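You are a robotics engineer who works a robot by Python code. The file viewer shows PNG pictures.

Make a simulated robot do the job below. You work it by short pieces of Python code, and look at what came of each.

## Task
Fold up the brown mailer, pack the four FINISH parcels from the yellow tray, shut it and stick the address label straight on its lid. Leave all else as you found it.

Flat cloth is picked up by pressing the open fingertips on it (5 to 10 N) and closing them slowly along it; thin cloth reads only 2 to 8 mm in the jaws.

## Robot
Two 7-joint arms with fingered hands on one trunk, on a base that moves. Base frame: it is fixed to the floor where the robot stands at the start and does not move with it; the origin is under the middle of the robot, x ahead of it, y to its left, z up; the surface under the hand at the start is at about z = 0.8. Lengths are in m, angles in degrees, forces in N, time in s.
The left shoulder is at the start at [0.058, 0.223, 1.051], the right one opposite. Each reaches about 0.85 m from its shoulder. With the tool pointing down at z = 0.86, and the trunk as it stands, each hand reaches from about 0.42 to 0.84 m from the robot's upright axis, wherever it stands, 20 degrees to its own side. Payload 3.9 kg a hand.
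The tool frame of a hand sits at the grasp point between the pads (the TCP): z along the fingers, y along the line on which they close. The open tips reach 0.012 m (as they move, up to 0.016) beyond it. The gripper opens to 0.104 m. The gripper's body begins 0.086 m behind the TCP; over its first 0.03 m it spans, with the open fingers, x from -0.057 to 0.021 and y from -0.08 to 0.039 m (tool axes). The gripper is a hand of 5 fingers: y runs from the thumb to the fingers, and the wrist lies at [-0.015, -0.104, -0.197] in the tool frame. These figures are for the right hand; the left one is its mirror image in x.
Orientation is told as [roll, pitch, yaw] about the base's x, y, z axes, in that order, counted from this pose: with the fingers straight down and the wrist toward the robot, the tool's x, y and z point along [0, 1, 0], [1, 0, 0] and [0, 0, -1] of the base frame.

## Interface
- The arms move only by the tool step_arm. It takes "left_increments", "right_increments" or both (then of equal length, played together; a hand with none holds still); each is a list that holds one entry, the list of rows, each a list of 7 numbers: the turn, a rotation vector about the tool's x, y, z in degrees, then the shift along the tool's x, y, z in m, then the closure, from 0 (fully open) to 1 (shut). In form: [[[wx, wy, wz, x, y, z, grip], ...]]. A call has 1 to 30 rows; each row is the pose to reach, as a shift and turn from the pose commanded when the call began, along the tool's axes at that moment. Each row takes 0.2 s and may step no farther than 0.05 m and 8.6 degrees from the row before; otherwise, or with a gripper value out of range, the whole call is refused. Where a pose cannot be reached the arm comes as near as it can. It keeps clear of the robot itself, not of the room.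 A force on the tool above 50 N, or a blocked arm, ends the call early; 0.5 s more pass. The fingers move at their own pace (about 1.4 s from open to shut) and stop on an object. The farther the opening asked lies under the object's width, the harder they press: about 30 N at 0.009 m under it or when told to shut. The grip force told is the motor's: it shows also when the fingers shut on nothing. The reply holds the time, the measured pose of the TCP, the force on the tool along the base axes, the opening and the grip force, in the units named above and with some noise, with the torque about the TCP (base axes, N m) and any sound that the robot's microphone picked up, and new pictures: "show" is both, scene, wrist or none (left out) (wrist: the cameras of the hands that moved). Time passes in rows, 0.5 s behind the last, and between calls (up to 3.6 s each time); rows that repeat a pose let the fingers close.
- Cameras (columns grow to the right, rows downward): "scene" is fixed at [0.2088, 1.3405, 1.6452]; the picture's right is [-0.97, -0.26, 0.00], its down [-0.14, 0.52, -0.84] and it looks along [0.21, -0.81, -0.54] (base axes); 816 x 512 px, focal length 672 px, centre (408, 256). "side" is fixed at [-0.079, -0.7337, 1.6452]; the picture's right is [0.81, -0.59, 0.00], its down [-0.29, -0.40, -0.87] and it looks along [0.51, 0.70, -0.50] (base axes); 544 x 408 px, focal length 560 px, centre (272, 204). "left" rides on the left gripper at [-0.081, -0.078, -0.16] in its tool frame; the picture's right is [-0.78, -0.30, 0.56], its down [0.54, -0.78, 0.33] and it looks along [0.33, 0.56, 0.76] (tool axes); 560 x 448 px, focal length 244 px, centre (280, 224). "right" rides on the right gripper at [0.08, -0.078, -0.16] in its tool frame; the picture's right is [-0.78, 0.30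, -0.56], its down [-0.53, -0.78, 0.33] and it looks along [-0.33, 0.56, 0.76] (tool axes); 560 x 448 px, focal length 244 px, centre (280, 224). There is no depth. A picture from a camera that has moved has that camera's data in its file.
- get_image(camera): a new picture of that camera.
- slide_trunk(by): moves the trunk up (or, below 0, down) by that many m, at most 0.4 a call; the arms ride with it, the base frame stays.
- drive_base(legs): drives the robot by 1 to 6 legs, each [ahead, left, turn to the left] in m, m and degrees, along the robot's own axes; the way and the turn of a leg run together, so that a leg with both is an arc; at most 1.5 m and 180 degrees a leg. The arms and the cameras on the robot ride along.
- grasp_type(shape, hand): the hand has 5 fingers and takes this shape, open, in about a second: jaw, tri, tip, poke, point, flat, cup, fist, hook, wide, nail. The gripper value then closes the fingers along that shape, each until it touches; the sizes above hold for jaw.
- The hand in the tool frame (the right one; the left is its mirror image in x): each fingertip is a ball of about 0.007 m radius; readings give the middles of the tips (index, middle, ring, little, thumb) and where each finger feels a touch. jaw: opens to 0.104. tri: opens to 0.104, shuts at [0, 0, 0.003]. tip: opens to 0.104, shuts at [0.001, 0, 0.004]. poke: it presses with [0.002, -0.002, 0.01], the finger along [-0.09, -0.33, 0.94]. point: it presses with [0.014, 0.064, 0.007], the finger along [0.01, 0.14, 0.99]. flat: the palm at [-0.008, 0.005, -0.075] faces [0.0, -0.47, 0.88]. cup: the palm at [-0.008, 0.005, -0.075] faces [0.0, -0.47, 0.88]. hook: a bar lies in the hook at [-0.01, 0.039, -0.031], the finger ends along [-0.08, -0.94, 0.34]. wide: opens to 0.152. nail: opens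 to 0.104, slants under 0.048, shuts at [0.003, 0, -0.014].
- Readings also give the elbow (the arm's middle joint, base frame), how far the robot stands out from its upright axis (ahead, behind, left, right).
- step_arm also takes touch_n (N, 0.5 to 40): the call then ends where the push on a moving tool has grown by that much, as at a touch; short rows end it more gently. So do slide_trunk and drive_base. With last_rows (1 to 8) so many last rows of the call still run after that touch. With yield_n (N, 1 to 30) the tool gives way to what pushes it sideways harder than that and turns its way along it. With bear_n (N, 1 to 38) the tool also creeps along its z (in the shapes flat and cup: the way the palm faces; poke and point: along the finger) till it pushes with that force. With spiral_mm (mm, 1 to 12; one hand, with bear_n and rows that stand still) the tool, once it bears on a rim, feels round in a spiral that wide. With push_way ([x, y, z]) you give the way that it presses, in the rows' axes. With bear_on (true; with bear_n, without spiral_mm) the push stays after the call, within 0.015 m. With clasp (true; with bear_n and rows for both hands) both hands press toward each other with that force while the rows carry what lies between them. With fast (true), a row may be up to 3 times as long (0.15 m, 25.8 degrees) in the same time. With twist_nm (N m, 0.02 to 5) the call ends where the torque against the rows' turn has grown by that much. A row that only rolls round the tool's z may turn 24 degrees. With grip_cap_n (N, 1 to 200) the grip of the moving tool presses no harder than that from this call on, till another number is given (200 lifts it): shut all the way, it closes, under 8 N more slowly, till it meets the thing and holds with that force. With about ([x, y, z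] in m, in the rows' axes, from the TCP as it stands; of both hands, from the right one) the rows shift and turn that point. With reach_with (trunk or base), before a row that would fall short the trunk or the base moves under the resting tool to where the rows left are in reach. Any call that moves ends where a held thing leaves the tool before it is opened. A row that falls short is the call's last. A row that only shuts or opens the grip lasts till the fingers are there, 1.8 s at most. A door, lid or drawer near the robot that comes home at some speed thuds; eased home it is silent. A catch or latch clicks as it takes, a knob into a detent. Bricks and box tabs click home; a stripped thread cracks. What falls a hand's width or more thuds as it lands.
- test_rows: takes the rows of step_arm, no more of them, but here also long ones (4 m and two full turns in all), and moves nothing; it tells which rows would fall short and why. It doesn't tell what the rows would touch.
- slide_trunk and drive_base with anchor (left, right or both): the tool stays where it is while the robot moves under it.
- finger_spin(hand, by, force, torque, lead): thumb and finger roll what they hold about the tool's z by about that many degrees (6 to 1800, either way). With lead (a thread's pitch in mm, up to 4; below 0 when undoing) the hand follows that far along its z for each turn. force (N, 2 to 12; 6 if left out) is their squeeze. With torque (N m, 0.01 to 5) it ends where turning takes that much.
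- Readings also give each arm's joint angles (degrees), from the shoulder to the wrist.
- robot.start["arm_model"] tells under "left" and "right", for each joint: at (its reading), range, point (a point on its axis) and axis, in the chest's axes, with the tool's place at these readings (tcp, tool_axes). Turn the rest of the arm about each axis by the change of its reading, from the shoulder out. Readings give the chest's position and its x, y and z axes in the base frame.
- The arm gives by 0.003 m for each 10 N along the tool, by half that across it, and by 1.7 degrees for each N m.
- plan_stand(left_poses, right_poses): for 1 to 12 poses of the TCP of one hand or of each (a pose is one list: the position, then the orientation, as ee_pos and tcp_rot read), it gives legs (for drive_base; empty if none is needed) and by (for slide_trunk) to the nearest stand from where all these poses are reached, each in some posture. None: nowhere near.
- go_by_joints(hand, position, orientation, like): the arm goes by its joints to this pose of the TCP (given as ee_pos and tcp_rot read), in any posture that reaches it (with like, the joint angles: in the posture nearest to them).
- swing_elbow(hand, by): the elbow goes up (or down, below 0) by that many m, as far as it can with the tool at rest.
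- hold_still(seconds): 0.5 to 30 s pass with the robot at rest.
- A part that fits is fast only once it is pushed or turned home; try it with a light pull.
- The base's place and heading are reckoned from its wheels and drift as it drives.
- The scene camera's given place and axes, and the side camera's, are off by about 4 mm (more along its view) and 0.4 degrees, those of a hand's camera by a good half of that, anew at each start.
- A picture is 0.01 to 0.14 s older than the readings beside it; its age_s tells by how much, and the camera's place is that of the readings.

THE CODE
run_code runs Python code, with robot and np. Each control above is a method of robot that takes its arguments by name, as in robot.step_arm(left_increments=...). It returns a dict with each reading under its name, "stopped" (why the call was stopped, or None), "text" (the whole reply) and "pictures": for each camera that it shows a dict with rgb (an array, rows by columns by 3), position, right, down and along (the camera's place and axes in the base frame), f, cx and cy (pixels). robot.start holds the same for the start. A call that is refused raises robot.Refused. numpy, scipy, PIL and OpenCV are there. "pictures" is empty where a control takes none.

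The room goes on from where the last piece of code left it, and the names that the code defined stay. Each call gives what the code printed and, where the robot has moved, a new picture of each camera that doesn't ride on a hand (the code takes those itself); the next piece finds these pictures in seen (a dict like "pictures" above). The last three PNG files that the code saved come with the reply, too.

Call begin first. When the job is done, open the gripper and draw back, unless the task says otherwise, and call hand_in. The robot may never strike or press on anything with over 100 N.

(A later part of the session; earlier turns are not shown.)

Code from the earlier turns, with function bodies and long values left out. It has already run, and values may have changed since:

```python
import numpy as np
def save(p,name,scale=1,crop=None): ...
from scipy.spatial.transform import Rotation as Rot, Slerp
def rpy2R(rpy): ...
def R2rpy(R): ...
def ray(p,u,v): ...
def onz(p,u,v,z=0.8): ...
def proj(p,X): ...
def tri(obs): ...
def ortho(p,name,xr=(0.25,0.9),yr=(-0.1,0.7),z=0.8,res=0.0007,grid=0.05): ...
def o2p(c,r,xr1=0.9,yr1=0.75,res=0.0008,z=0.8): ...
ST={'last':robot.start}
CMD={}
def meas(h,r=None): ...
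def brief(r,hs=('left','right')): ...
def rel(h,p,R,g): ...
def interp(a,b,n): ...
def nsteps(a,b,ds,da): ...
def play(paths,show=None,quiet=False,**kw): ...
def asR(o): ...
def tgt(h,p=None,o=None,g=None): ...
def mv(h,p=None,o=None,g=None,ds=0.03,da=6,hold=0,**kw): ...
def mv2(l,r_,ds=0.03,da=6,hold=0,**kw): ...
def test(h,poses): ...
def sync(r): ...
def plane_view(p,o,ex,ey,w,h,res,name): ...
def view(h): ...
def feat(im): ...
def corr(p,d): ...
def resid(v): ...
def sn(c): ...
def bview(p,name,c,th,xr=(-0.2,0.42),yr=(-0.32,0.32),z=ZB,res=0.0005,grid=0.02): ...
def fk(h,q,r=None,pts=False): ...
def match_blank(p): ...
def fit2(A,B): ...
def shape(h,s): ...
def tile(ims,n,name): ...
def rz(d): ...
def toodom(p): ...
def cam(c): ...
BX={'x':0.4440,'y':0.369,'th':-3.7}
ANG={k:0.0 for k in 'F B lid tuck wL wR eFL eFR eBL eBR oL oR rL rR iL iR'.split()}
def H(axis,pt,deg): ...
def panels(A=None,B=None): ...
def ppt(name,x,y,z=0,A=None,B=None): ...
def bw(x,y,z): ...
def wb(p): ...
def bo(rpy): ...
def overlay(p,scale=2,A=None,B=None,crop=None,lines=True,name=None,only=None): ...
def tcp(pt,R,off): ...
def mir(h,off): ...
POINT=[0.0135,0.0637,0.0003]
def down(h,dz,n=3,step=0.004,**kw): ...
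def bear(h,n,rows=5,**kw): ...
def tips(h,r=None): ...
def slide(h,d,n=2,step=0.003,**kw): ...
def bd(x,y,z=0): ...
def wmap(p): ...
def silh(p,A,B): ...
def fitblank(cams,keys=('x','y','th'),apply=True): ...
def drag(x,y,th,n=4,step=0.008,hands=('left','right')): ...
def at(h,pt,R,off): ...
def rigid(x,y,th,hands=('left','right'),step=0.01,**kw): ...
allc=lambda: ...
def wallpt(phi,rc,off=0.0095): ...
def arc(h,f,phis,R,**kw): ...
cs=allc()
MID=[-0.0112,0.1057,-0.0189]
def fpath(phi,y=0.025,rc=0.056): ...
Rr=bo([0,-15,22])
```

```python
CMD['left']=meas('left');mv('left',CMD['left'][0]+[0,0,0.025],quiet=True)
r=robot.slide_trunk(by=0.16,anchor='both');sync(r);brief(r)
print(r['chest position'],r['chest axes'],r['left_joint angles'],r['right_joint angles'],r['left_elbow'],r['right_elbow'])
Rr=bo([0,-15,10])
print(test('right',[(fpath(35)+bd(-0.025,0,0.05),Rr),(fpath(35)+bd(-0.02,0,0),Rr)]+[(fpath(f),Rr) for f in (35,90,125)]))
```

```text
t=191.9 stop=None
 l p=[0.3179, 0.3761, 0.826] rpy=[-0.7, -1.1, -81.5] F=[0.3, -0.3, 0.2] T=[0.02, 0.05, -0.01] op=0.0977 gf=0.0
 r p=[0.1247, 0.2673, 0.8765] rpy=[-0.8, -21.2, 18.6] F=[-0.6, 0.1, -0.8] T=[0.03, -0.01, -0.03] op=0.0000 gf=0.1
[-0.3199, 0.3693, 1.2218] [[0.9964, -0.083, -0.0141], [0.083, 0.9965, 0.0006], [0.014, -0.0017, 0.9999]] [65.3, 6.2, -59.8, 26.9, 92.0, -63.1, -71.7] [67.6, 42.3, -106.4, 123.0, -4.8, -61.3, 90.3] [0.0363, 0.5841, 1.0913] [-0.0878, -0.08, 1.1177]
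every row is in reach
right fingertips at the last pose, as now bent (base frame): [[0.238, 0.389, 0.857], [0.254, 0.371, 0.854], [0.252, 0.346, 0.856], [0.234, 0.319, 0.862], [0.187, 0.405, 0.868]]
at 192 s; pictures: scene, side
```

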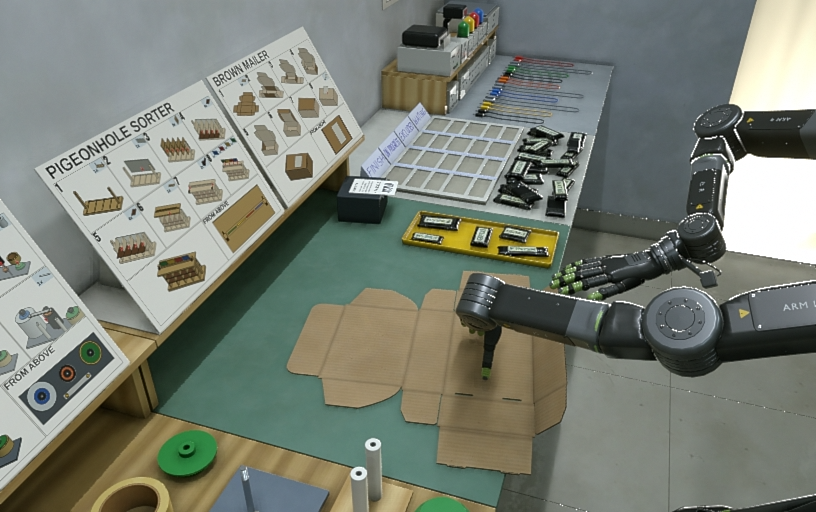

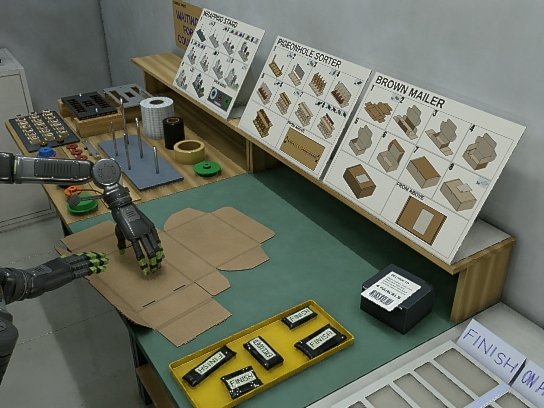

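```python
mv('left',bw(0.012,0.025,0.025),bo([0,-1.5,-88]),quiet=True)
down('left',0.03,quiet=True);bear('left',16,rows=6);print(tips('left').round(3))
mv('right',fpath(35)+bd(-0.025,0,0.06),Rr,quiet=True)
mv('right',fpath(35)+bd(-0.02,0,0),Rr,ds=0.015,quiet=True)
mv('right',fpath(35),Rr,ds=0.01)
r=arc('right',fpath,list(range(40,101,5))+[100]*2,Rr)
cs=allc();ANG['F']=97;fitblank(cs[:3],('x','y','th','F'),apply=False)
overlay(cs[2],name='l.png')
```

```text
t=197.9 stop=None
 l p=[0.3231, 0.377, 0.8121] rpy=[0.5, -1.8, -81.6] F=[-1.7, 4.3, 15.6] T=[0.03, -0.03, 0.01] op=0.0954 gf=0.0
 left_touch: [None, [0.0078, 0.0621, 0.0107], None, None, [-0.003, -0.065, 0.0069]]
[[ 0.01  -0.034  0.011]
 [ 0.027 -0.034  0.01 ]
 [ 0.044 -0.034  0.014]
 [ 0.06  -0.029  0.033]
 [ 0.01   0.085  0.009]]
t=202.5 stop=None
 r p=[0.083, 0.345, 0.7821] rpy=[-0.1, -15.1, 16.2] F=[0.3, 0.8, 0.4] T=[-0.01, 0.0, 0.01] op=0.0000 gf=0.0
 left_touch: [None, [0.008, 0.0623, 0.0107], None, None, [-0.0019, -0.0645, 0.0071]]
t=206.1 stop=None
 r p=[0.1333, 0.3509, 0.8133] rpy=[-0.1, -15.1, 16.3] F=[-3.8, -0.8, -1.4] T=[0.03, -0.03, 0.06] op=0.0000 gf=0.1
 left_touch: [None, [0.0079, 0.0625, 0.0106], None, None, [-0.0026, -0.0656, 0.0074]]
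 right_touch: [None, [-0.0148, 0.1169, -0.0238], None, None, None]
fit {'x': 0.3122, 'y': 0.3513, 'th': 6.65, 'F': 100.25}
at 206 s; pictures: scene, side, l.png
```

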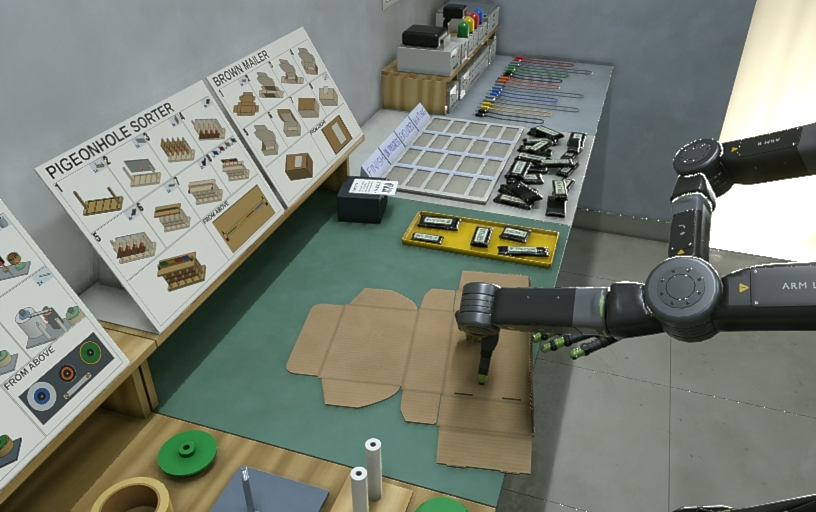

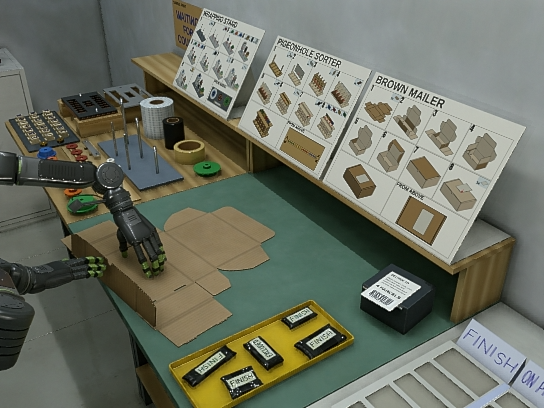

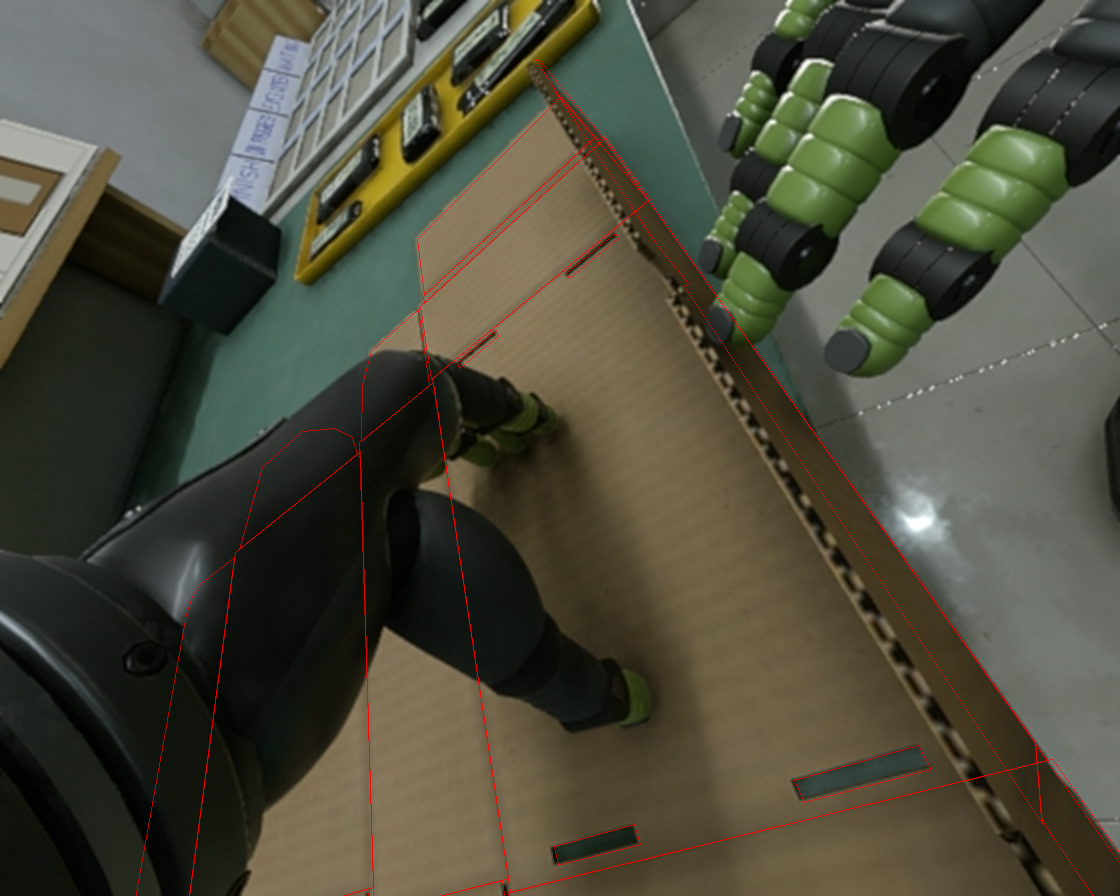

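```python
BX.update(x=0.3122,y=0.3513,th=6.6)
r=arc('right',fpath,[104,108,112,116,118,118,118],Rr)
a=overlay(cam('left'),1.3,A={'F':120})
r=arc('right',fpath,[110,100,90,80,70,65,65],Rr)
cs=allc();ANG['F']=88;fitblank(cs[:3],('F',))
tile([a,overlay(cs[2],1.3)],2,'l.png');overlay(cs[0],4,crop=(380,230,620,500),name='s.png')
```

```text
t=210.0 stop=None
 r p=[0.1505, 0.3526, 0.8104] rpy=[-0.3, -15.4, 16.3] F=[-2.7, -0.5, 2.1] T=[0.01, -0.32, 0.0] op=0.0000 gf=0.0
 left_touch: [None, [0.0076, 0.062, 0.0118], None, None, [-0.004, -0.0649, 0.0076]]
 right_touch: [None, [-0.0155, 0.1141, -0.02], None, None, None]
t=212.8 stop=None
 r p=[0.1013, 0.3469, 0.8052] rpy=[-0.2, -15.1, 16.3] F=[-0.3, -0.9, 0.6] T=[-0.01, 0.01, -0.01] op=0.0000 gf=0.0
 left_touch: [None, [0.0084, 0.061, 0.0122], None, None, [-0.0028, -0.0651, 0.0072]]
fit {'F': 78.75}
at 213 s; pictures: scene, side, l.png, s.png
```

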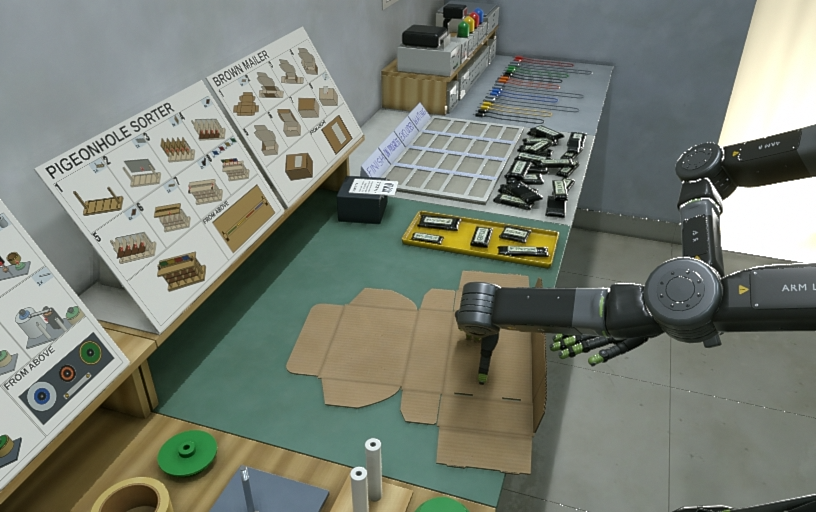

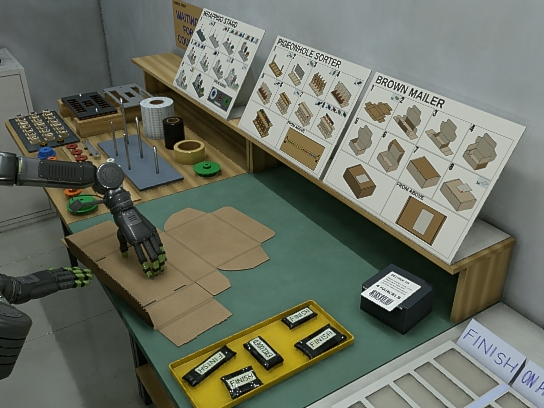

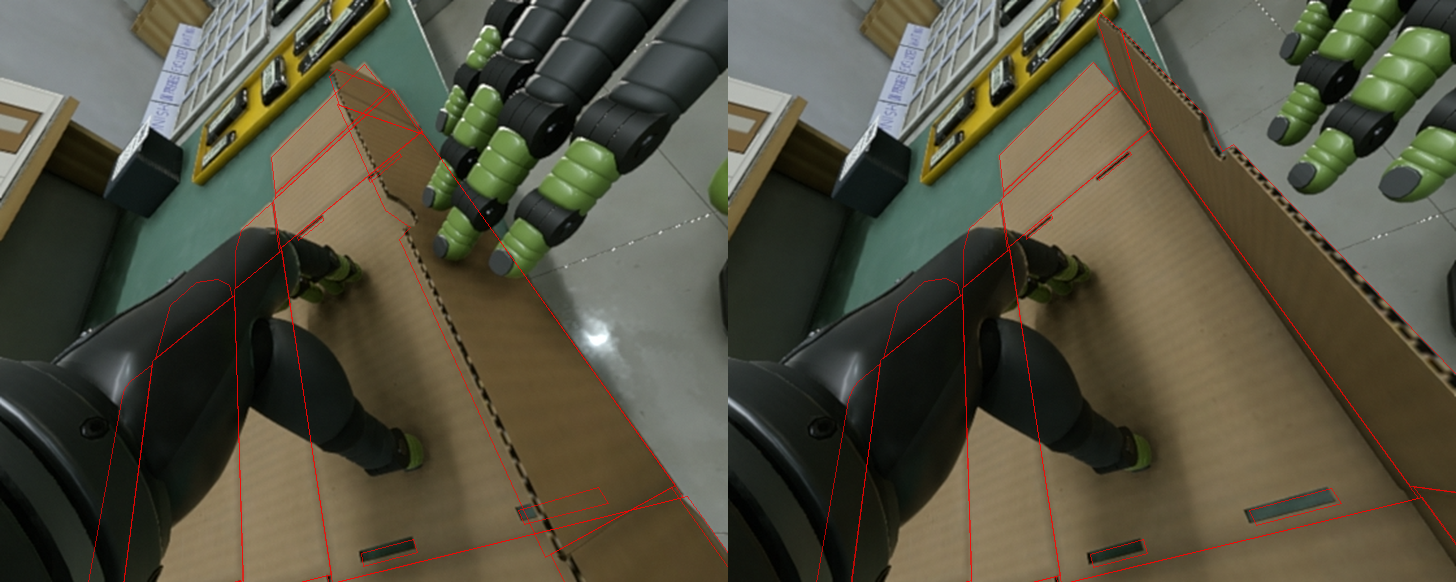

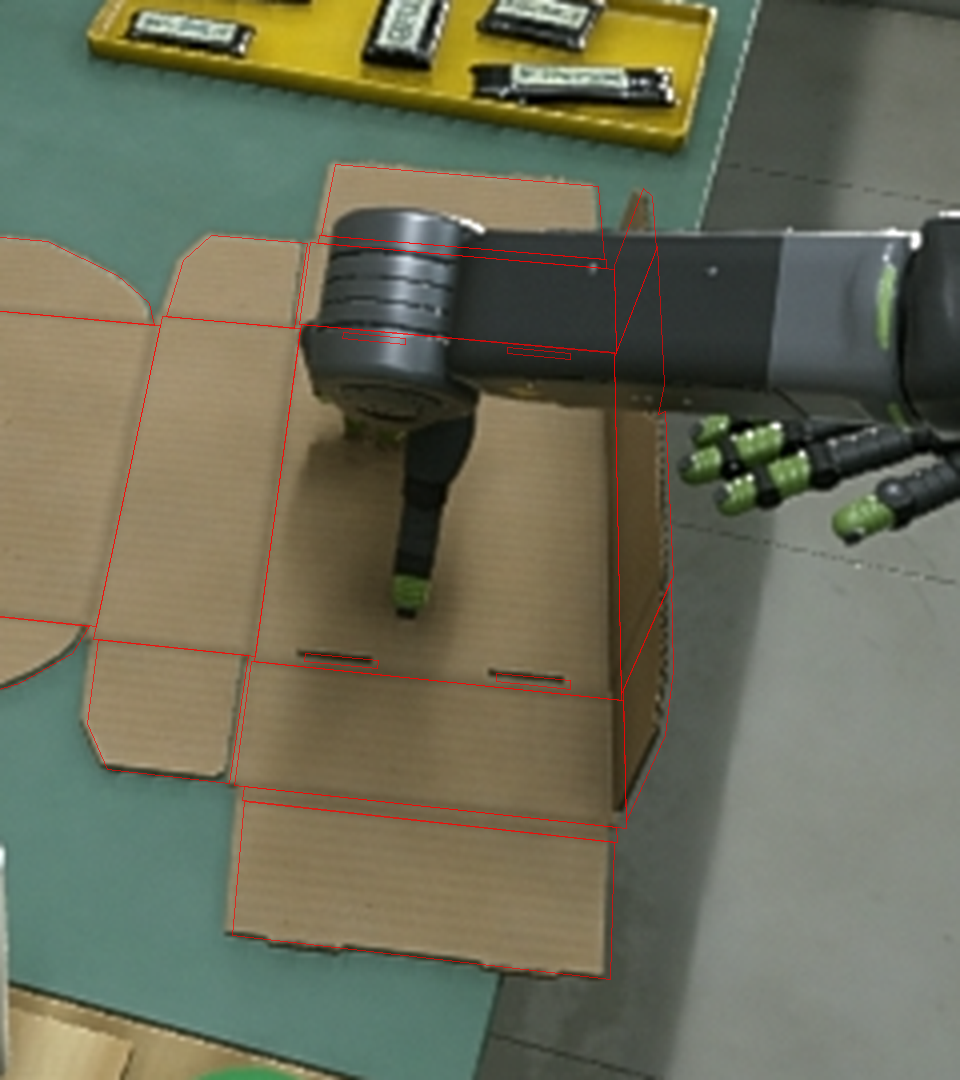

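```python
r=arc('right',fpath,[75,85,95,105,112,118,122,126,130,130,130,130],Rr)
r=arc('right',fpath,[120,110,100,90,80,70,70],Rr,quiet=True)
cs=allc();ANG['F']=86;fitblank(cs[:3],('F',))
overlay(cs[2],1.5,name='l.png')
```

```text
t=218.1 stop=None
 r p=[0.1625, 0.3542, 0.8061] rpy=[-0.1, -15.4, 16.2] F=[-4.7, -0.7, -0.5] T=[0.06, -0.2, 0.03] op=0.0000 gf=0.0
 left_touch: [None, [0.0089, 0.0626, 0.0119], None, None, [-0.0026, -0.0648, 0.0079]]
 right_touch: [None, [-0.0156, 0.1125, -0.018], None, None, None]
fit {'F': 88.5}
at 220 s; pictures: scene, side, l.png
```

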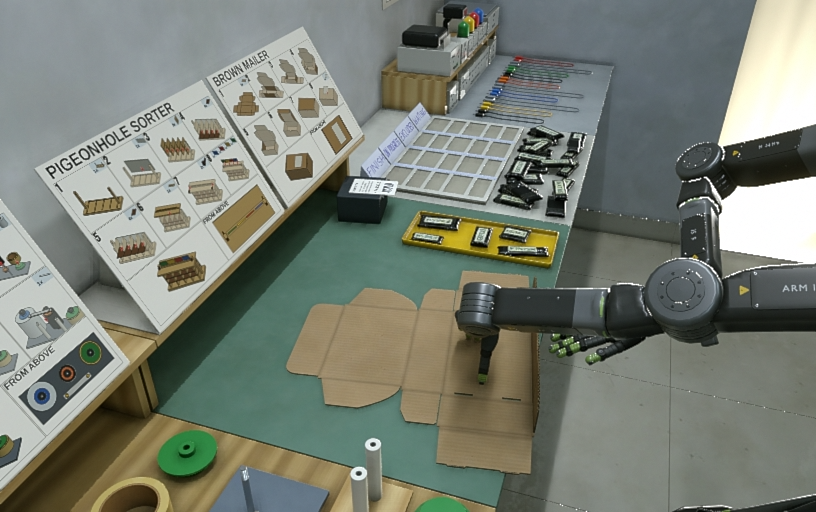

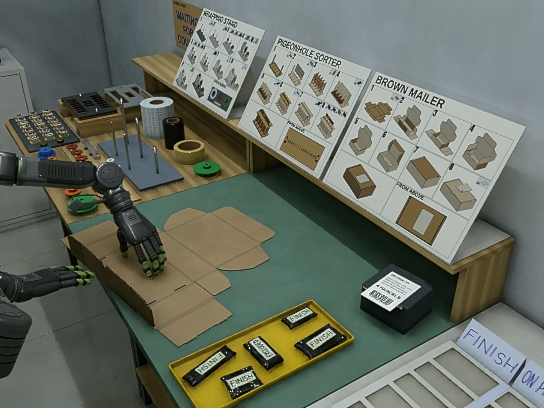

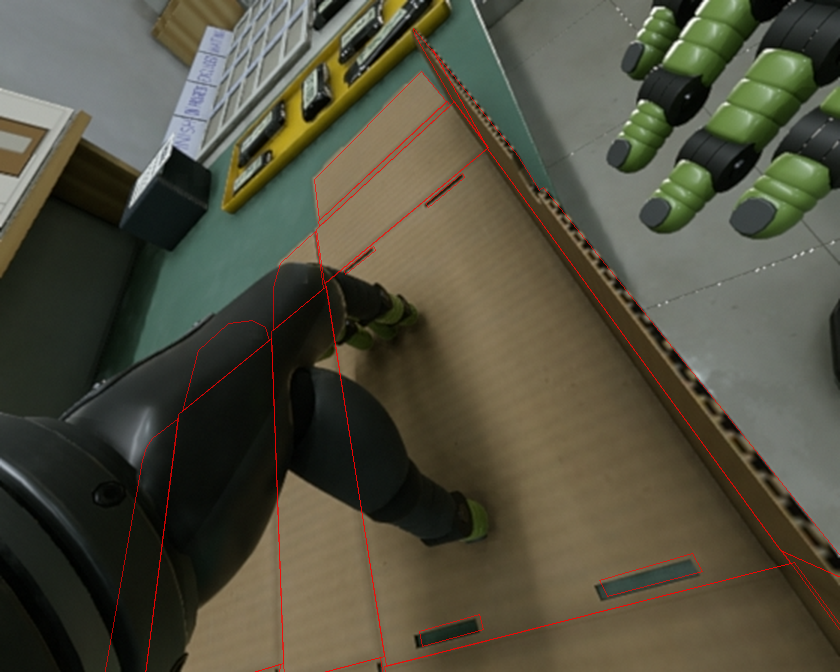

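```python
mv('right',CMD['right'][0]+[0.0,-0.08,0.10],quiet=True)
mv('right',[0.25,0.08,1.0],[0,0,20],quiet=True)
shape('right','hook')
CMD['left']=meas('left');mv('left',CMD['left'][0]+[0,0,0.11],quiet=True)
Rl=bo([0,0,0])
mv('left',bw(-0.081,0.045,0.12),Rl,0.4,quiet=True)
mv('left',bw(-0.081,0.045,0.045),Rl,ds=0.015)
r=mv('left',g=1.0,hold=1,grip_cap_n=10)
print(tips('left').round(3))
overlay(cam('left'),1.5,name='l.png')
```

```text
t=234.6 stop=None
 l p=[0.2236, 0.3894, 0.8372] rpy=[0.1, 0.4, 6.5] F=[0.0, 0.3, -0.1] T=[0.04, 0.01, -0.01] op=0.0620 gf=0.1
t=237.5 stop=None
 l p=[0.2234, 0.3892, 0.8368] rpy=[0.1, 0.4, 6.5] F=[-0.8, -0.4, -0.3] T=[0.01, 0.02, -0.08] op=0.0000 gf=9.8
 left_touch: [[-0.0063, -0.0008, 0.0048], [0.0106, -0.0014, 0.0038], [0.0288, -0.002, 0.0002], [0.0428, -0.0039, -0.0109], [0.0008, -0.0048, 0.0022]]
[[-0.08   0.041  0.033]
 [-0.08   0.058  0.034]
 [-0.081  0.076  0.036]
 [-0.082  0.091  0.049]
 [-0.094  0.048  0.033]]
at 237 s; pictures: scene, side, l.png
```

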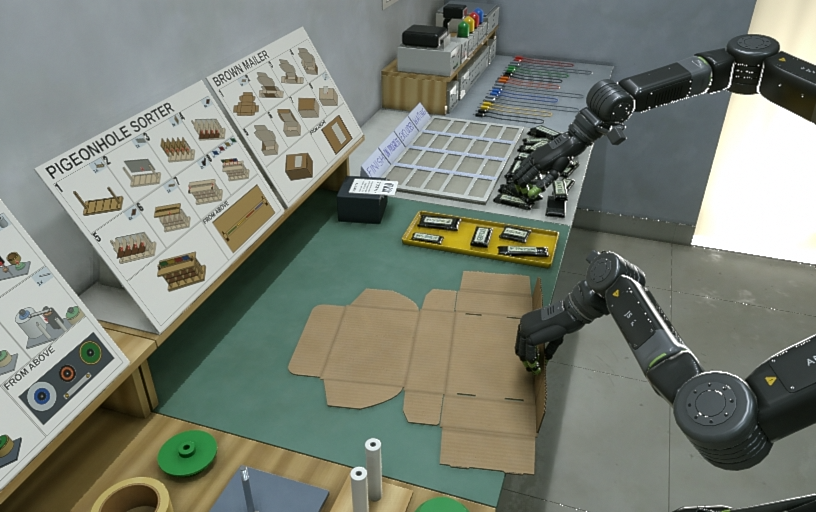

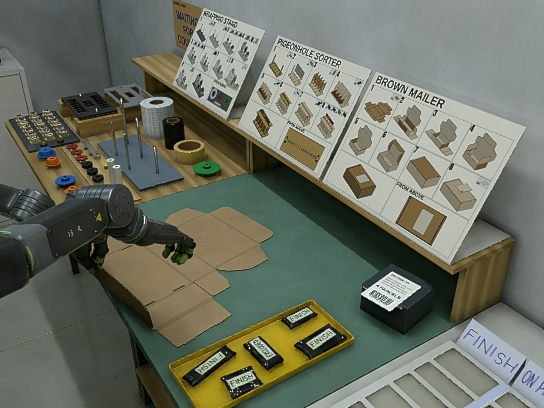

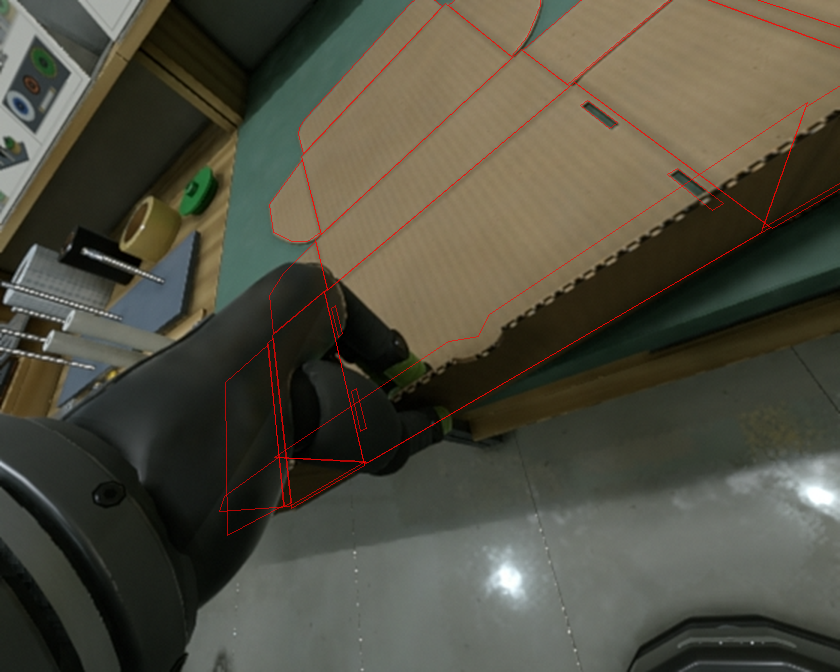

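```python
def go(h,p=None,o=None,g=None,tol=0.0018,**kw):
    """free-air move, re-aimed once if the bookkeeping was off"""
    b=tgt(h,p,o,g);q=kw.pop('quiet',False)
    r=mv(h,b[0],b[1],b[2],quiet=True,hold=1,**kw)
    m=meas(h)
    if not r['stopped'] and 'out of reach' not in r['text'] and np.linalg.norm(r[h+'_wrist_force'])<2.5 and (np.linalg.norm(m[0]-b[0])>tol or np.degrees(Rot.from_matrix(m[1].T@b[1]).magnitude())>0.9):
        CMD[h]=m;r=mv(h,b[0],b[1],b[2],quiet=True,hold=1)
    if 'out of reach' in r['text']: print([l for l in r['text'].split('\n') if 'reach' in l])
    if not q or r['stopped']: brief(r,(h,))
    return r
CMD['left']=meas('left')
fitblank(allc()[:3],('x','y','th','F'))
rigid(0.268,0.347,-3.9,hands=('left',),step=0.006)
fitblank(allc(),('x','y','th','F'))
```

```text
fit {'x': 0.3105, 'y': 0.3501, 'th': 6.85, 'F': 84.0}
t=239.6 stop=None
 l p=[0.1908, 0.403, 0.8385] rpy=[0.1, 0.4, -4.0] F=[0.6, 0.4, -0.7] T=[-0.02, -0.01, 0.04] op=0.0000 gf=10.0
 left_touch: [[-0.0063, 0.0021, 0.0045], [0.0096, -0.0024, 0.0036], [0.0259, -0.0052, 0.0008], None, [0.0004, -0.0024, 0.0013]]
fit {'x': 0.2797, 'y': 0.3657, 'th': 8.2, 'F': 26.25}
at 240 s; pictures: scene, side
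```

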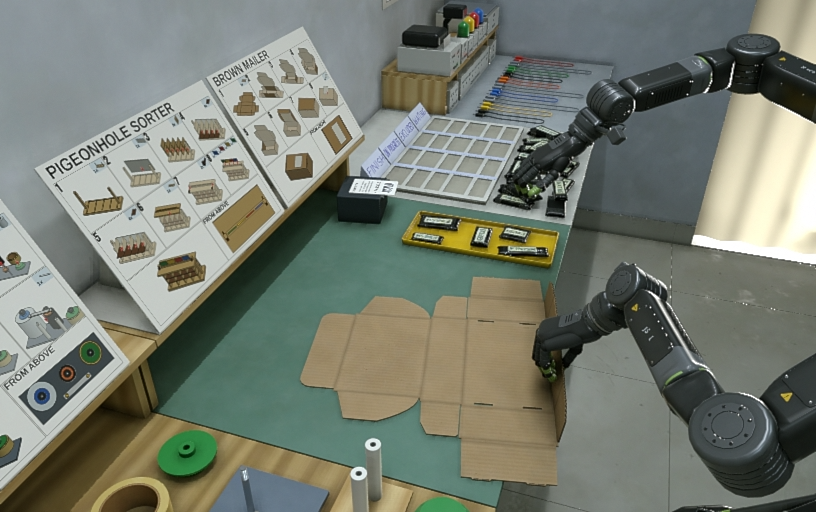

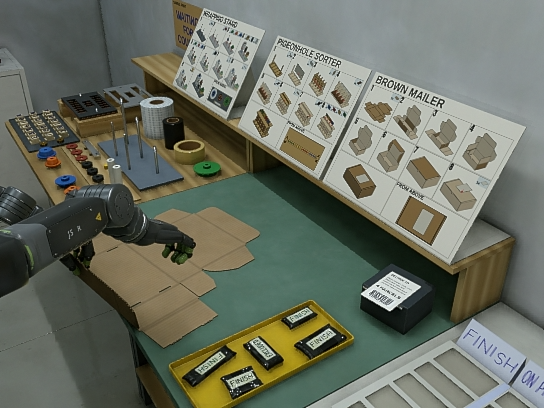

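```python
ANG['F']=85;fitblank(allc())
shape('right','point')
Rr=bo([0,5,0])
go('right',at('right',(0.09,-0.235,0.1),Rr,POINT),Rr,quiet=True)
go('right',at('right',(0.09,-0.235,0.02),Rr,POINT),Rr,quiet=True)
down('right',0.02,2);print(tips('right')[0])
t=tips('right')[0]
mv('right',meas('right')[0]+bd(0.0805-t[0],0,0.0003),ds=0.005,quiet=True)
print(wb(meas('left')[0]))
# left pivot goes to its place in the target pose; the right finger follows the rigid motion
pl_b=wb(meas('left')[0]);pr_b=wb(CMD['right'][0]);Rr_b=rz(-BX['th'])@CMD['right'][1]
B0=dict(BX);B1=dict(x=0.268,y=0.349,th=-3.9);N=12;PL=[];PR=[]
for t in np.arange(1,N+1)/N:
    BX.update({k:B0[k]+(B1[k]-B0[k])*t for k in B0})
    q=bw(*pl_b);q[2]=CMD['left'][0][2]
    PL.append((q,CMD['left'][1],1.0));PR.append((bw(*pr_b),rz(BX['th'])@Rr_b,0.0))
play({'left':PL,'right':PR})
fitblank(allc())
```

```text
fit {'x': 0.2792, 'y': 0.3657, 'th': 8.3}
t=246.8 stop=stopped in row 5 (right hand): the force on the tool changed by as much as was asked; the commanded pose now lies on the row's line, as far along as the tool got
 r p=[0.3426, 0.124, 0.8122] rpy=[0.1, 5.0, 8.2] F=[-0.6, -0.7, 0.6] T=[0.03, -0.06, 0.0] op=0.0001 gf=0.1
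 left_touch: [[-0.0081, 0.0019, 0.0046], [0.0099, -0.0024, 0.005], [0.0256, -0.0049, 0.0012], None, [0.0013, -0.0036, 0.0027]]
 right_touch: [[0.0142, 0.0638, 0.0052], None, None, None, None]
[ 0.08945407 -0.23396993  0.00653141]
[-0.08201846  0.04981161  0.0386    ]
t=250.4 stop=None
 l p=[0.1909, 0.408, 0.8388] rpy=[0.2, 0.5, -4.1] F=[0.2, 0.2, 0.0] T=[0.07, -0.01, -0.09] op=0.0000 gf=9.5
 r p=[0.2694, 0.0997, 0.8131] rpy=[0.0, 4.3, -3.9] F=[1.3, 0.0, 2.5] T=[0.04, -0.13, 0.05] op=0.0959 gf=0.1
 left_touch: [[-0.0065, -0.001, 0.0045], [0.0115, -0.0012, 0.005], [0.0274, -0.0033, 0.0014], None, [0.0008, -0.005, 0.0024]]
 right_touch: [[0.0155, 0.0651, 0.0047], None, None, None, None]
fit {'x': 0.2668, 'y': 0.354, 'th': -0.4}
at 250 s; pictures: scene, side
```

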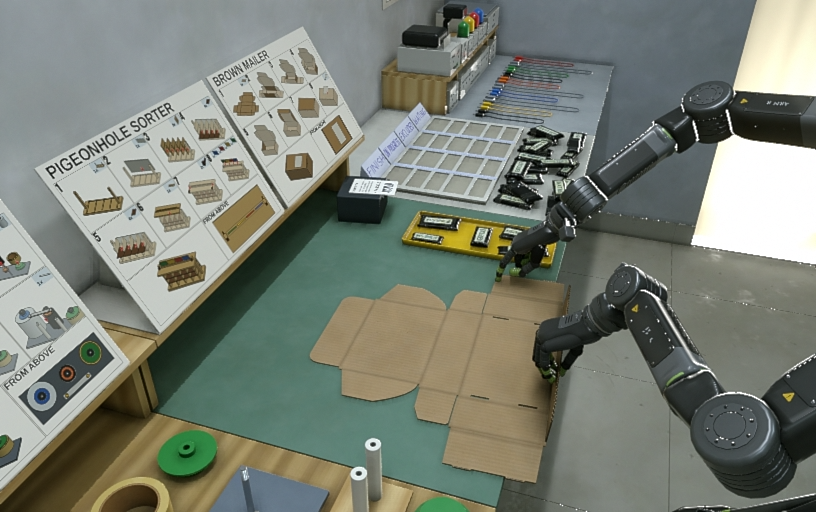

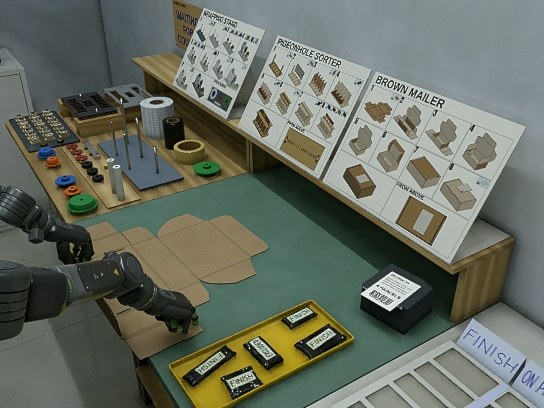

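```python
mv('right',meas('right')[0]+[0,0,0.015],quiet=True)
Rr=bo([0,5,0])
go('right',at('right',(0.088,-0.235,0.02),Rr,POINT),Rr,quiet=True)
down('right',0.02,2,quiet=True);print(tips('right')[0])
slide('right',bd(-0.028,0),2.0,step=0.003)
fitblank(allc());print(tips('right')[0])
```

```text
[ 0.08735642 -0.23467413  0.00843986]
t=257.5 stop=None
 r p=[0.262, 0.1043, 0.8129] rpy=[-0.4, 4.7, -0.9] F=[2.9, -2.3, 3.8] T=[0.01, -0.24, -0.17] op=0.0000 gf=0.1
 left_touch: [[-0.0064, -0.0011, 0.0039], [0.0095, -0.002, 0.0051], [0.028, -0.0026, 0.0004], [0.0426, -0.0037, -0.0123], [0.0, -0.0037, 0.0027]]
 right_touch: [[0.0148, 0.0649, 0.0042], None, None, None, None]
fit {'x': 0.2643, 'y': 0.3533, 'th': -2.0}
[ 0.06786704 -0.23489536  0.00773895]
at 258 s; pictures: scene, side
```

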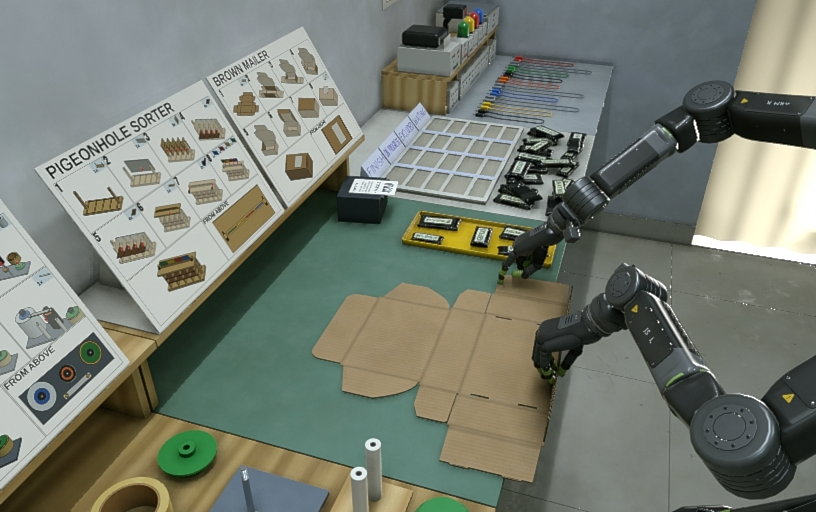

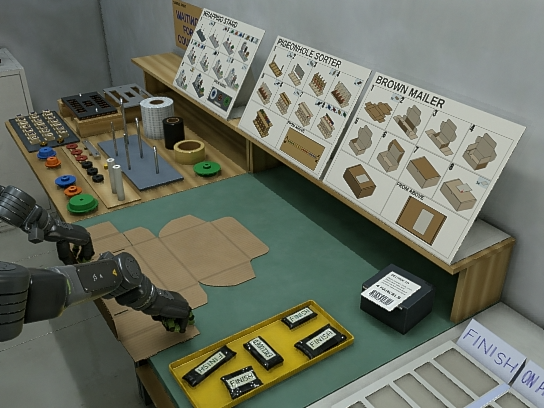

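```python
mv('right',meas('right')[0]+[0,0,0.02],quiet=True)
go('right',[0.25,0.15,1.05],[0,0,10],quiet=True)
mv('left',g=0.45,hold=1,quiet=True)
go('left',CMD['left'][0]+[0,0,0.10],quiet=True)
go('left',[0.12,0.5,1.05],[0,0,-45],0.0,quiet=True)
r=robot.slide_trunk(by=-0.07);sync(r)
r=robot.drive_base(legs=[[0.225,0.01,0]]);sync(r);brief(r);print(r['robot x, y, heading'],r['chest position'])
shape('right','hook');shape('left','point')
pl,pr=cam('left'),cam('right')
fitblank([pl],apply=False);fitblank([pr],apply=False);fitblank([cam('scene'),cam('side')],apply=False)
overlay(pl,1.5,name='l.png');overlay(pr,1.5,name='r.png')
```

```text
t=271.5 stop=None
 l p=[0.3467, 0.4921, 0.9802] rpy=[0.0, 0.3, -44.8] F=[-0.6, 0.2, -0.3] T=[0.03, -0.02, 0.0] op=0.0982 gf=0.1
 r p=[0.4797, 0.1422, 0.9789] rpy=[0.1, 0.1, 10.0] F=[-0.5, 0.1, -0.3] T=[0.02, -0.01, -0.02] op=0.0957 gf=0.2
[-0.0679, 0.3617, -4.6] [-0.0797, 0.3604, 1.1569]
fit {'x': 0.273, 'y': 0.3595, 'th': 1.6}
fit {'x': 0.273, 'y': 0.3615, 'th': 1.35}
fit {'x': 0.2735, 'y': 0.3595, 'th': 2.0}
at 275 s; pictures: scene, side, l.png, r.png
```

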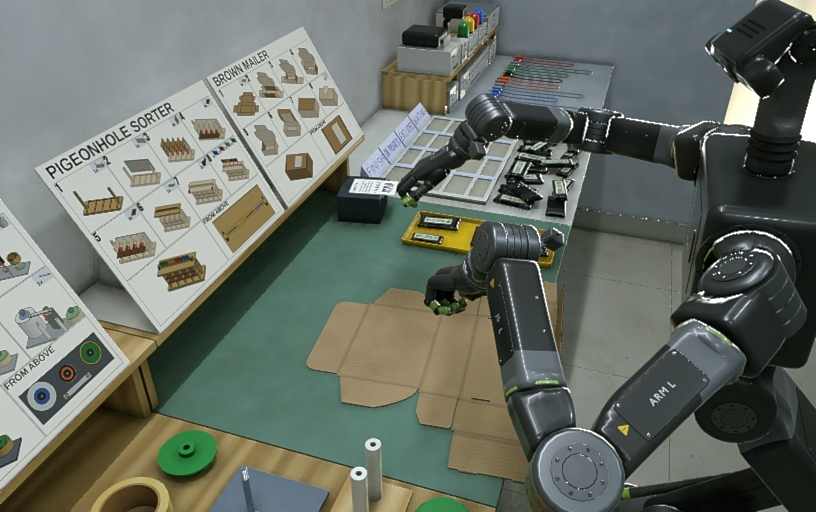

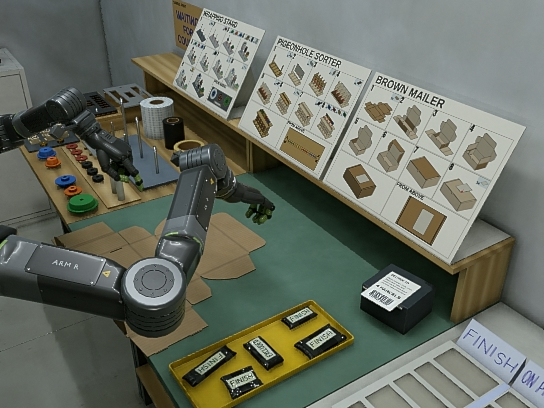

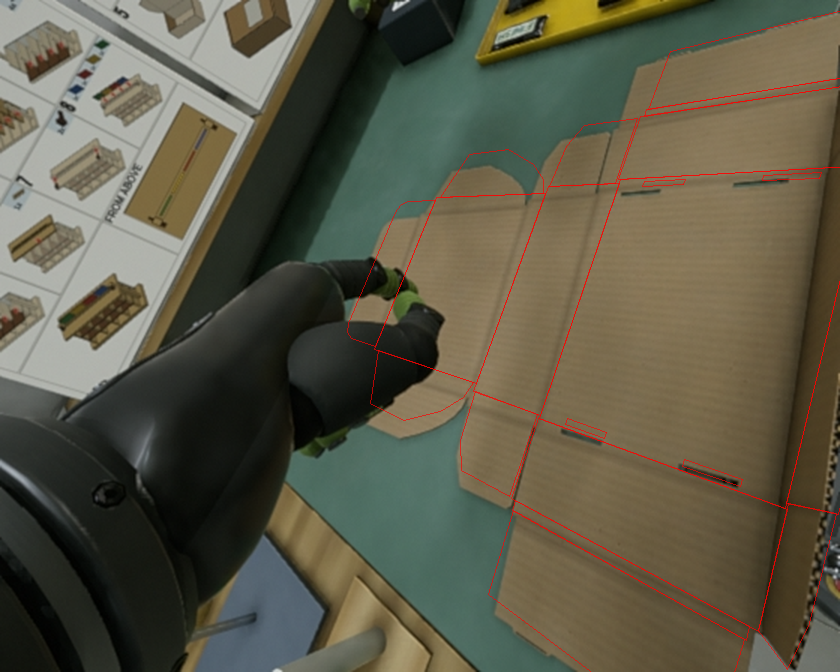

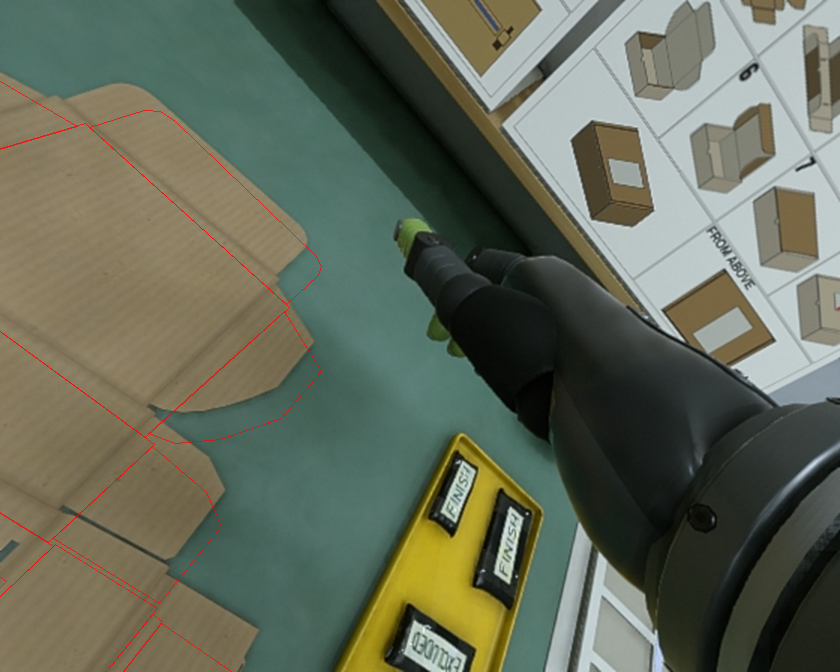

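```python
BX.update(x=0.273,y=0.360,th=1.6)
def ry(d): return Rot.from_euler('y',d,degrees=True).as_matrix()
def rx(d): return Rot.from_euler('x',d,degrees=True).as_matrix()
def bo2(yaw,pitch=0,roll=0,leanx=0,leany=0):
    """yaw, own pitch/roll; then lean the wrist toward +x / +y of the blank"""
    return rz(BX['th'])@ry(leanx)@rx(-leany)@rpy2R([roll,pitch,yaw])
Rl=bo2(-85,5,leanx=10)
HOOK=[-0.0108,0.0372,-0.0096]
Rr=bo([0,0,0])
print(test('right',[(at('right',(0.40,-0.04,0.15),Rr,HOOK),Rr),(at('right',(0.40,-0.04,0.02),Rr,HOOK),Rr),(at('right',(0.25,-0.04,0.24),Rr,HOOK),Rr),(at('right',(0.05,-0.04,0.28),Rr,HOOK),Rr),(at('right',(-0.1,-0.04,0.2),Rr,HOOK),Rr)]))
go('left',at('left',(-0.058,0.04,0.11),Rl,POINT),Rl)
go('left',at('left',(-0.060,0.04,0.02),Rl,POINT),Rl,ds=0.015)
print(ST['last']['left_joint angles'],ST['last']['left_elbow'],tips('left').round(3))
go('right',at('right',(0.36,-0.12,0.17),Rr,HOOK),Rr)
mv('left',at('left',(-0.060,0.04,0.004),Rl,POINT),Rl,ds=0.002,hold=2)
print(tips('left').round(3))
overlay(cam('right'),1.5,name='r.png');overlay(cam('left'),1.5,name='l.png')
```

```text
right hand would fall short: row 2, 5 (row 2: the arm is stretched; short by 0.033 m and 0.0 degrees; no clear posture reaches the last pose from here; it does with the base -0.1 m ahead and 0.0 to the left; it does with the tool turned by [0.0, 15.0, 0.0] degrees about the base axes; with reach_with the robot looks for a place from which the rows are in reach)
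right fingertips at the last pose, as now bent (base frame): [[0.17, 0.335, 1.007], [0.175, 0.317, 1.0], [0.169, 0.299, 1.006], [0.161, 0.281, 1.02], [0.184, 0.378, 1.031]]
t=276.5 stop=None
 l p=[0.221, 0.4627, 0.9144] rpy=[-9.9, 5.6, -84.4] F=[-0.4, -0.2, 0.0] T=[-0.04, -0.01, -0.04] op=0.0000 gf=0.1
t=279.0 stop=None
 l p=[0.2194, 0.4616, 0.8208] rpy=[-10.2, 6.2, -84.2] F=[0.2, 0.5, -0.2] T=[0.02, 0.01, 0.0] op=0.0000 gf=0.1
[37.2, 53.1, -53.1, 128.3, 76.4, -71.9, -14.9] [0.1288, 0.8206, 0.9892] [[-0.06   0.04   0.017]
 [-0.031  0.106  0.075]
 [-0.016  0.11   0.079]
 [-0.003  0.11   0.081]
 [-0.06   0.068  0.047]]
t=281.6 stop=None
 r p=[0.5982, 0.2598, 0.9597] rpy=[0.0, 0.0, 1.7] F=[-0.6, -0.1, -0.5] T=[-0.05, 0.03, 0.01] op=0.0399 gf=0.1
t=283.9 stop=None
 l p=[0.2209, 0.463, 0.8093] rpy=[-10.3, 5.3, -84.3] F=[-1.0, 2.3, 7.0] T=[-0.47, 0.04, -0.04] op=0.0000 gf=0.2
 left_touch: [[-0.0114, 0.069, 0.0049], None, None, None, None]
[[-0.059  0.041  0.006]
 [-0.029  0.108  0.064]
 [-0.014  0.112  0.067]
 [-0.001  0.112  0.069]
 [-0.059  0.07   0.036]]
at 284 s; pictures: scene, side, r.png, l.png
```

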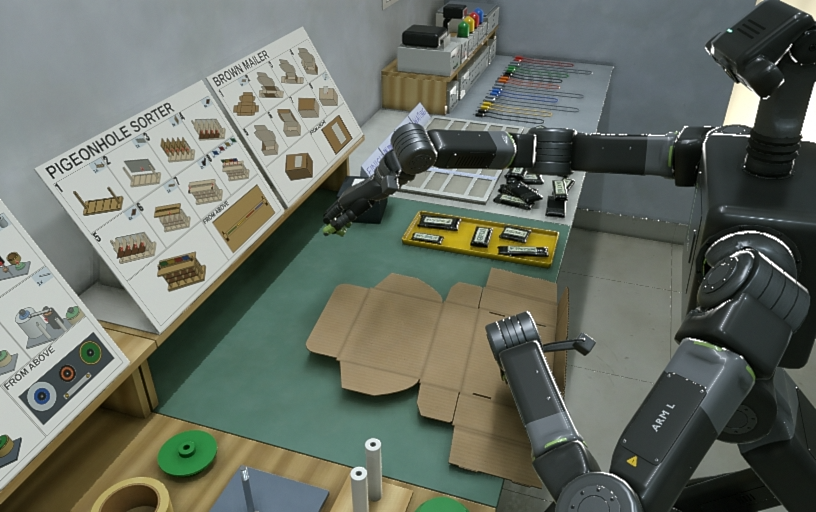

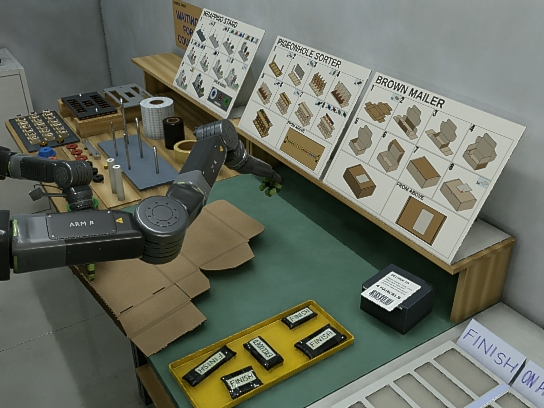

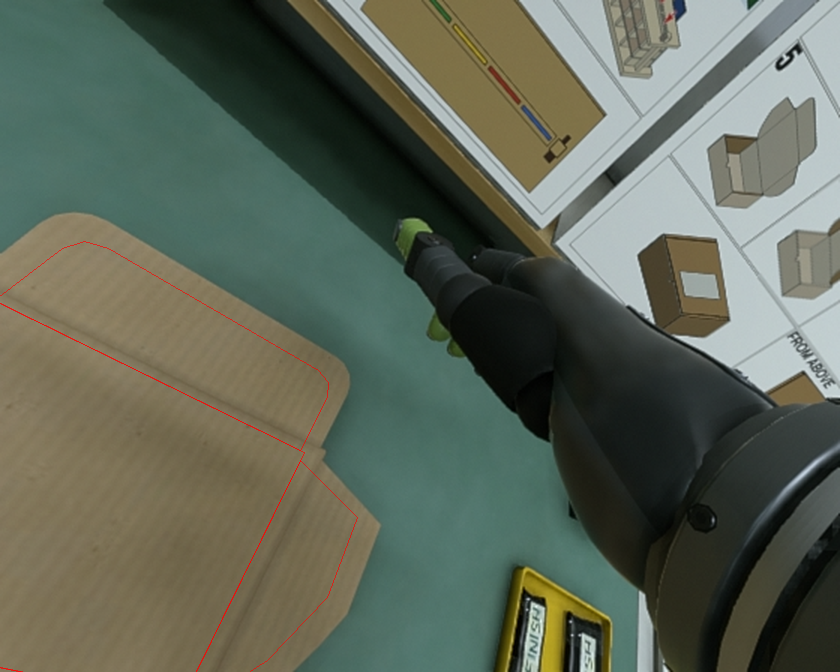

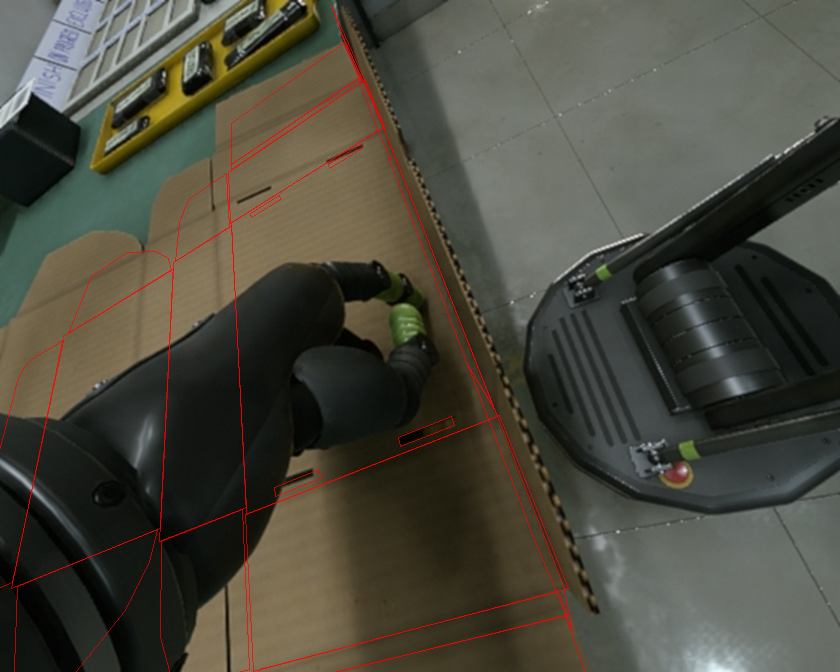

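```python
BX['tilt']=0.0
_src_panels=panels
def panels(A=None,B=None):
    P=_src_panels(A,B);t={**BX,**(B or {})}.get('tilt',0)
    if t:
        T=H(-(rz(-3.87)@[0,1,0]),[0.2285,0.36,0.8],t);P={k:(T@v[0],v[1]) for k,v in P.items()}
    return P
mv('left',at('left',(-0.060,0.04,0.001),Rl,POINT),Rl,ds=0.001,hold=2)
cs=allc();BX['tilt']=8.
import inspect
def fitblank(cams,keys=('x','y','th'),apply=True,steps=(2,1,0.5,0.25,0.1)):
    W=[wmap(p) for p in cams]
    for p,w in zip(cams,W):
        vv,uu=np.mgrid[0:w.shape[0],0:w.shape[1]]
        d=np.array(p['along'])+np.array(p['right'])*((uu-p['cx'])/p['f'])[...,None]+np.array(p['down'])*((vv-p['cy'])/p['f'])[...,None]
        X=p['position']+d*((0.8-p['position'][2])/np.minimum(d[...,2],-1e-3))[...,None]
        bad=(X[...,1]>0.675-0.068*(X[...,0]-0.25))|(X[...,0]>0.86+0.068*(X[...,1]-0.3))
        if p['f']<300: bad|=(X[...,0]<0.2285+0.068*(X[...,1]-0.36))
        w[bad&(w>0)]=0
    sc=np.array([0.005 if k in('x','y') else 1.0 if k in('th','tilt') else 5.0 for k in keys])
    v0=np.array([BX[k] if k in BX else ANG[k] for k in keys],float)
    def un(v):
        v=v0+v*sc;return {k:float(x) for k,x in zip(keys,v) if k in ANG},{k:float(x) for k,x in zip(keys,v) if k in BX}
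    def f(v):
        A,B=un(v);return -sum((silh(p,A,B)*w).sum() for p,w in zip(cams,W))+2*(v**2).sum()
    n=len(keys);v=np.zeros(n);best=f(v)
    for st in steps:
        for it in range(25):
            imp=False
            for i in range(n):
                for s in(1,-1):
                    u=v.copy();u[i]+=s*st;fu=f(u)
                    if fu<best: v,best,imp=u,fu,True;break
            if not imp: break
    A,B=un(v);print('fit',{k:round(x,4) for k,x in {**B,**A}.items()})
    if apply: ANG.update(A);BX.update(B)
ANG['B']=-4;fitblank(cs,('tilt','B','x','y','th'))
print(wb(ppt('tuck',0.375,-0.04)))
overlay(cs[3],1.5,name='r.png');overlay(cs[0],3,crop=(250,230,620,500),name='s.png')
```

```text
t=285.0 stop=None
 l p=[0.2205, 0.4626, 0.8062] rpy=[-10.1, 5.3, -84.5] F=[-1.0, 1.9, 6.2] T=[-0.47, 0.04, -0.07] op=0.0958 gf=0.0
 left_touch: [[-0.01, 0.0692, 0.0052], None, None, None, None]
fit {'tilt': 17.1, 'x': 0.2705, 'y': 0.3575, 'th': 2.1, 'B': 6.0}
[ 0.34527465 -0.03706047  0.15465116]
at 285 s; pictures: scene, side, r.png, s.png
```

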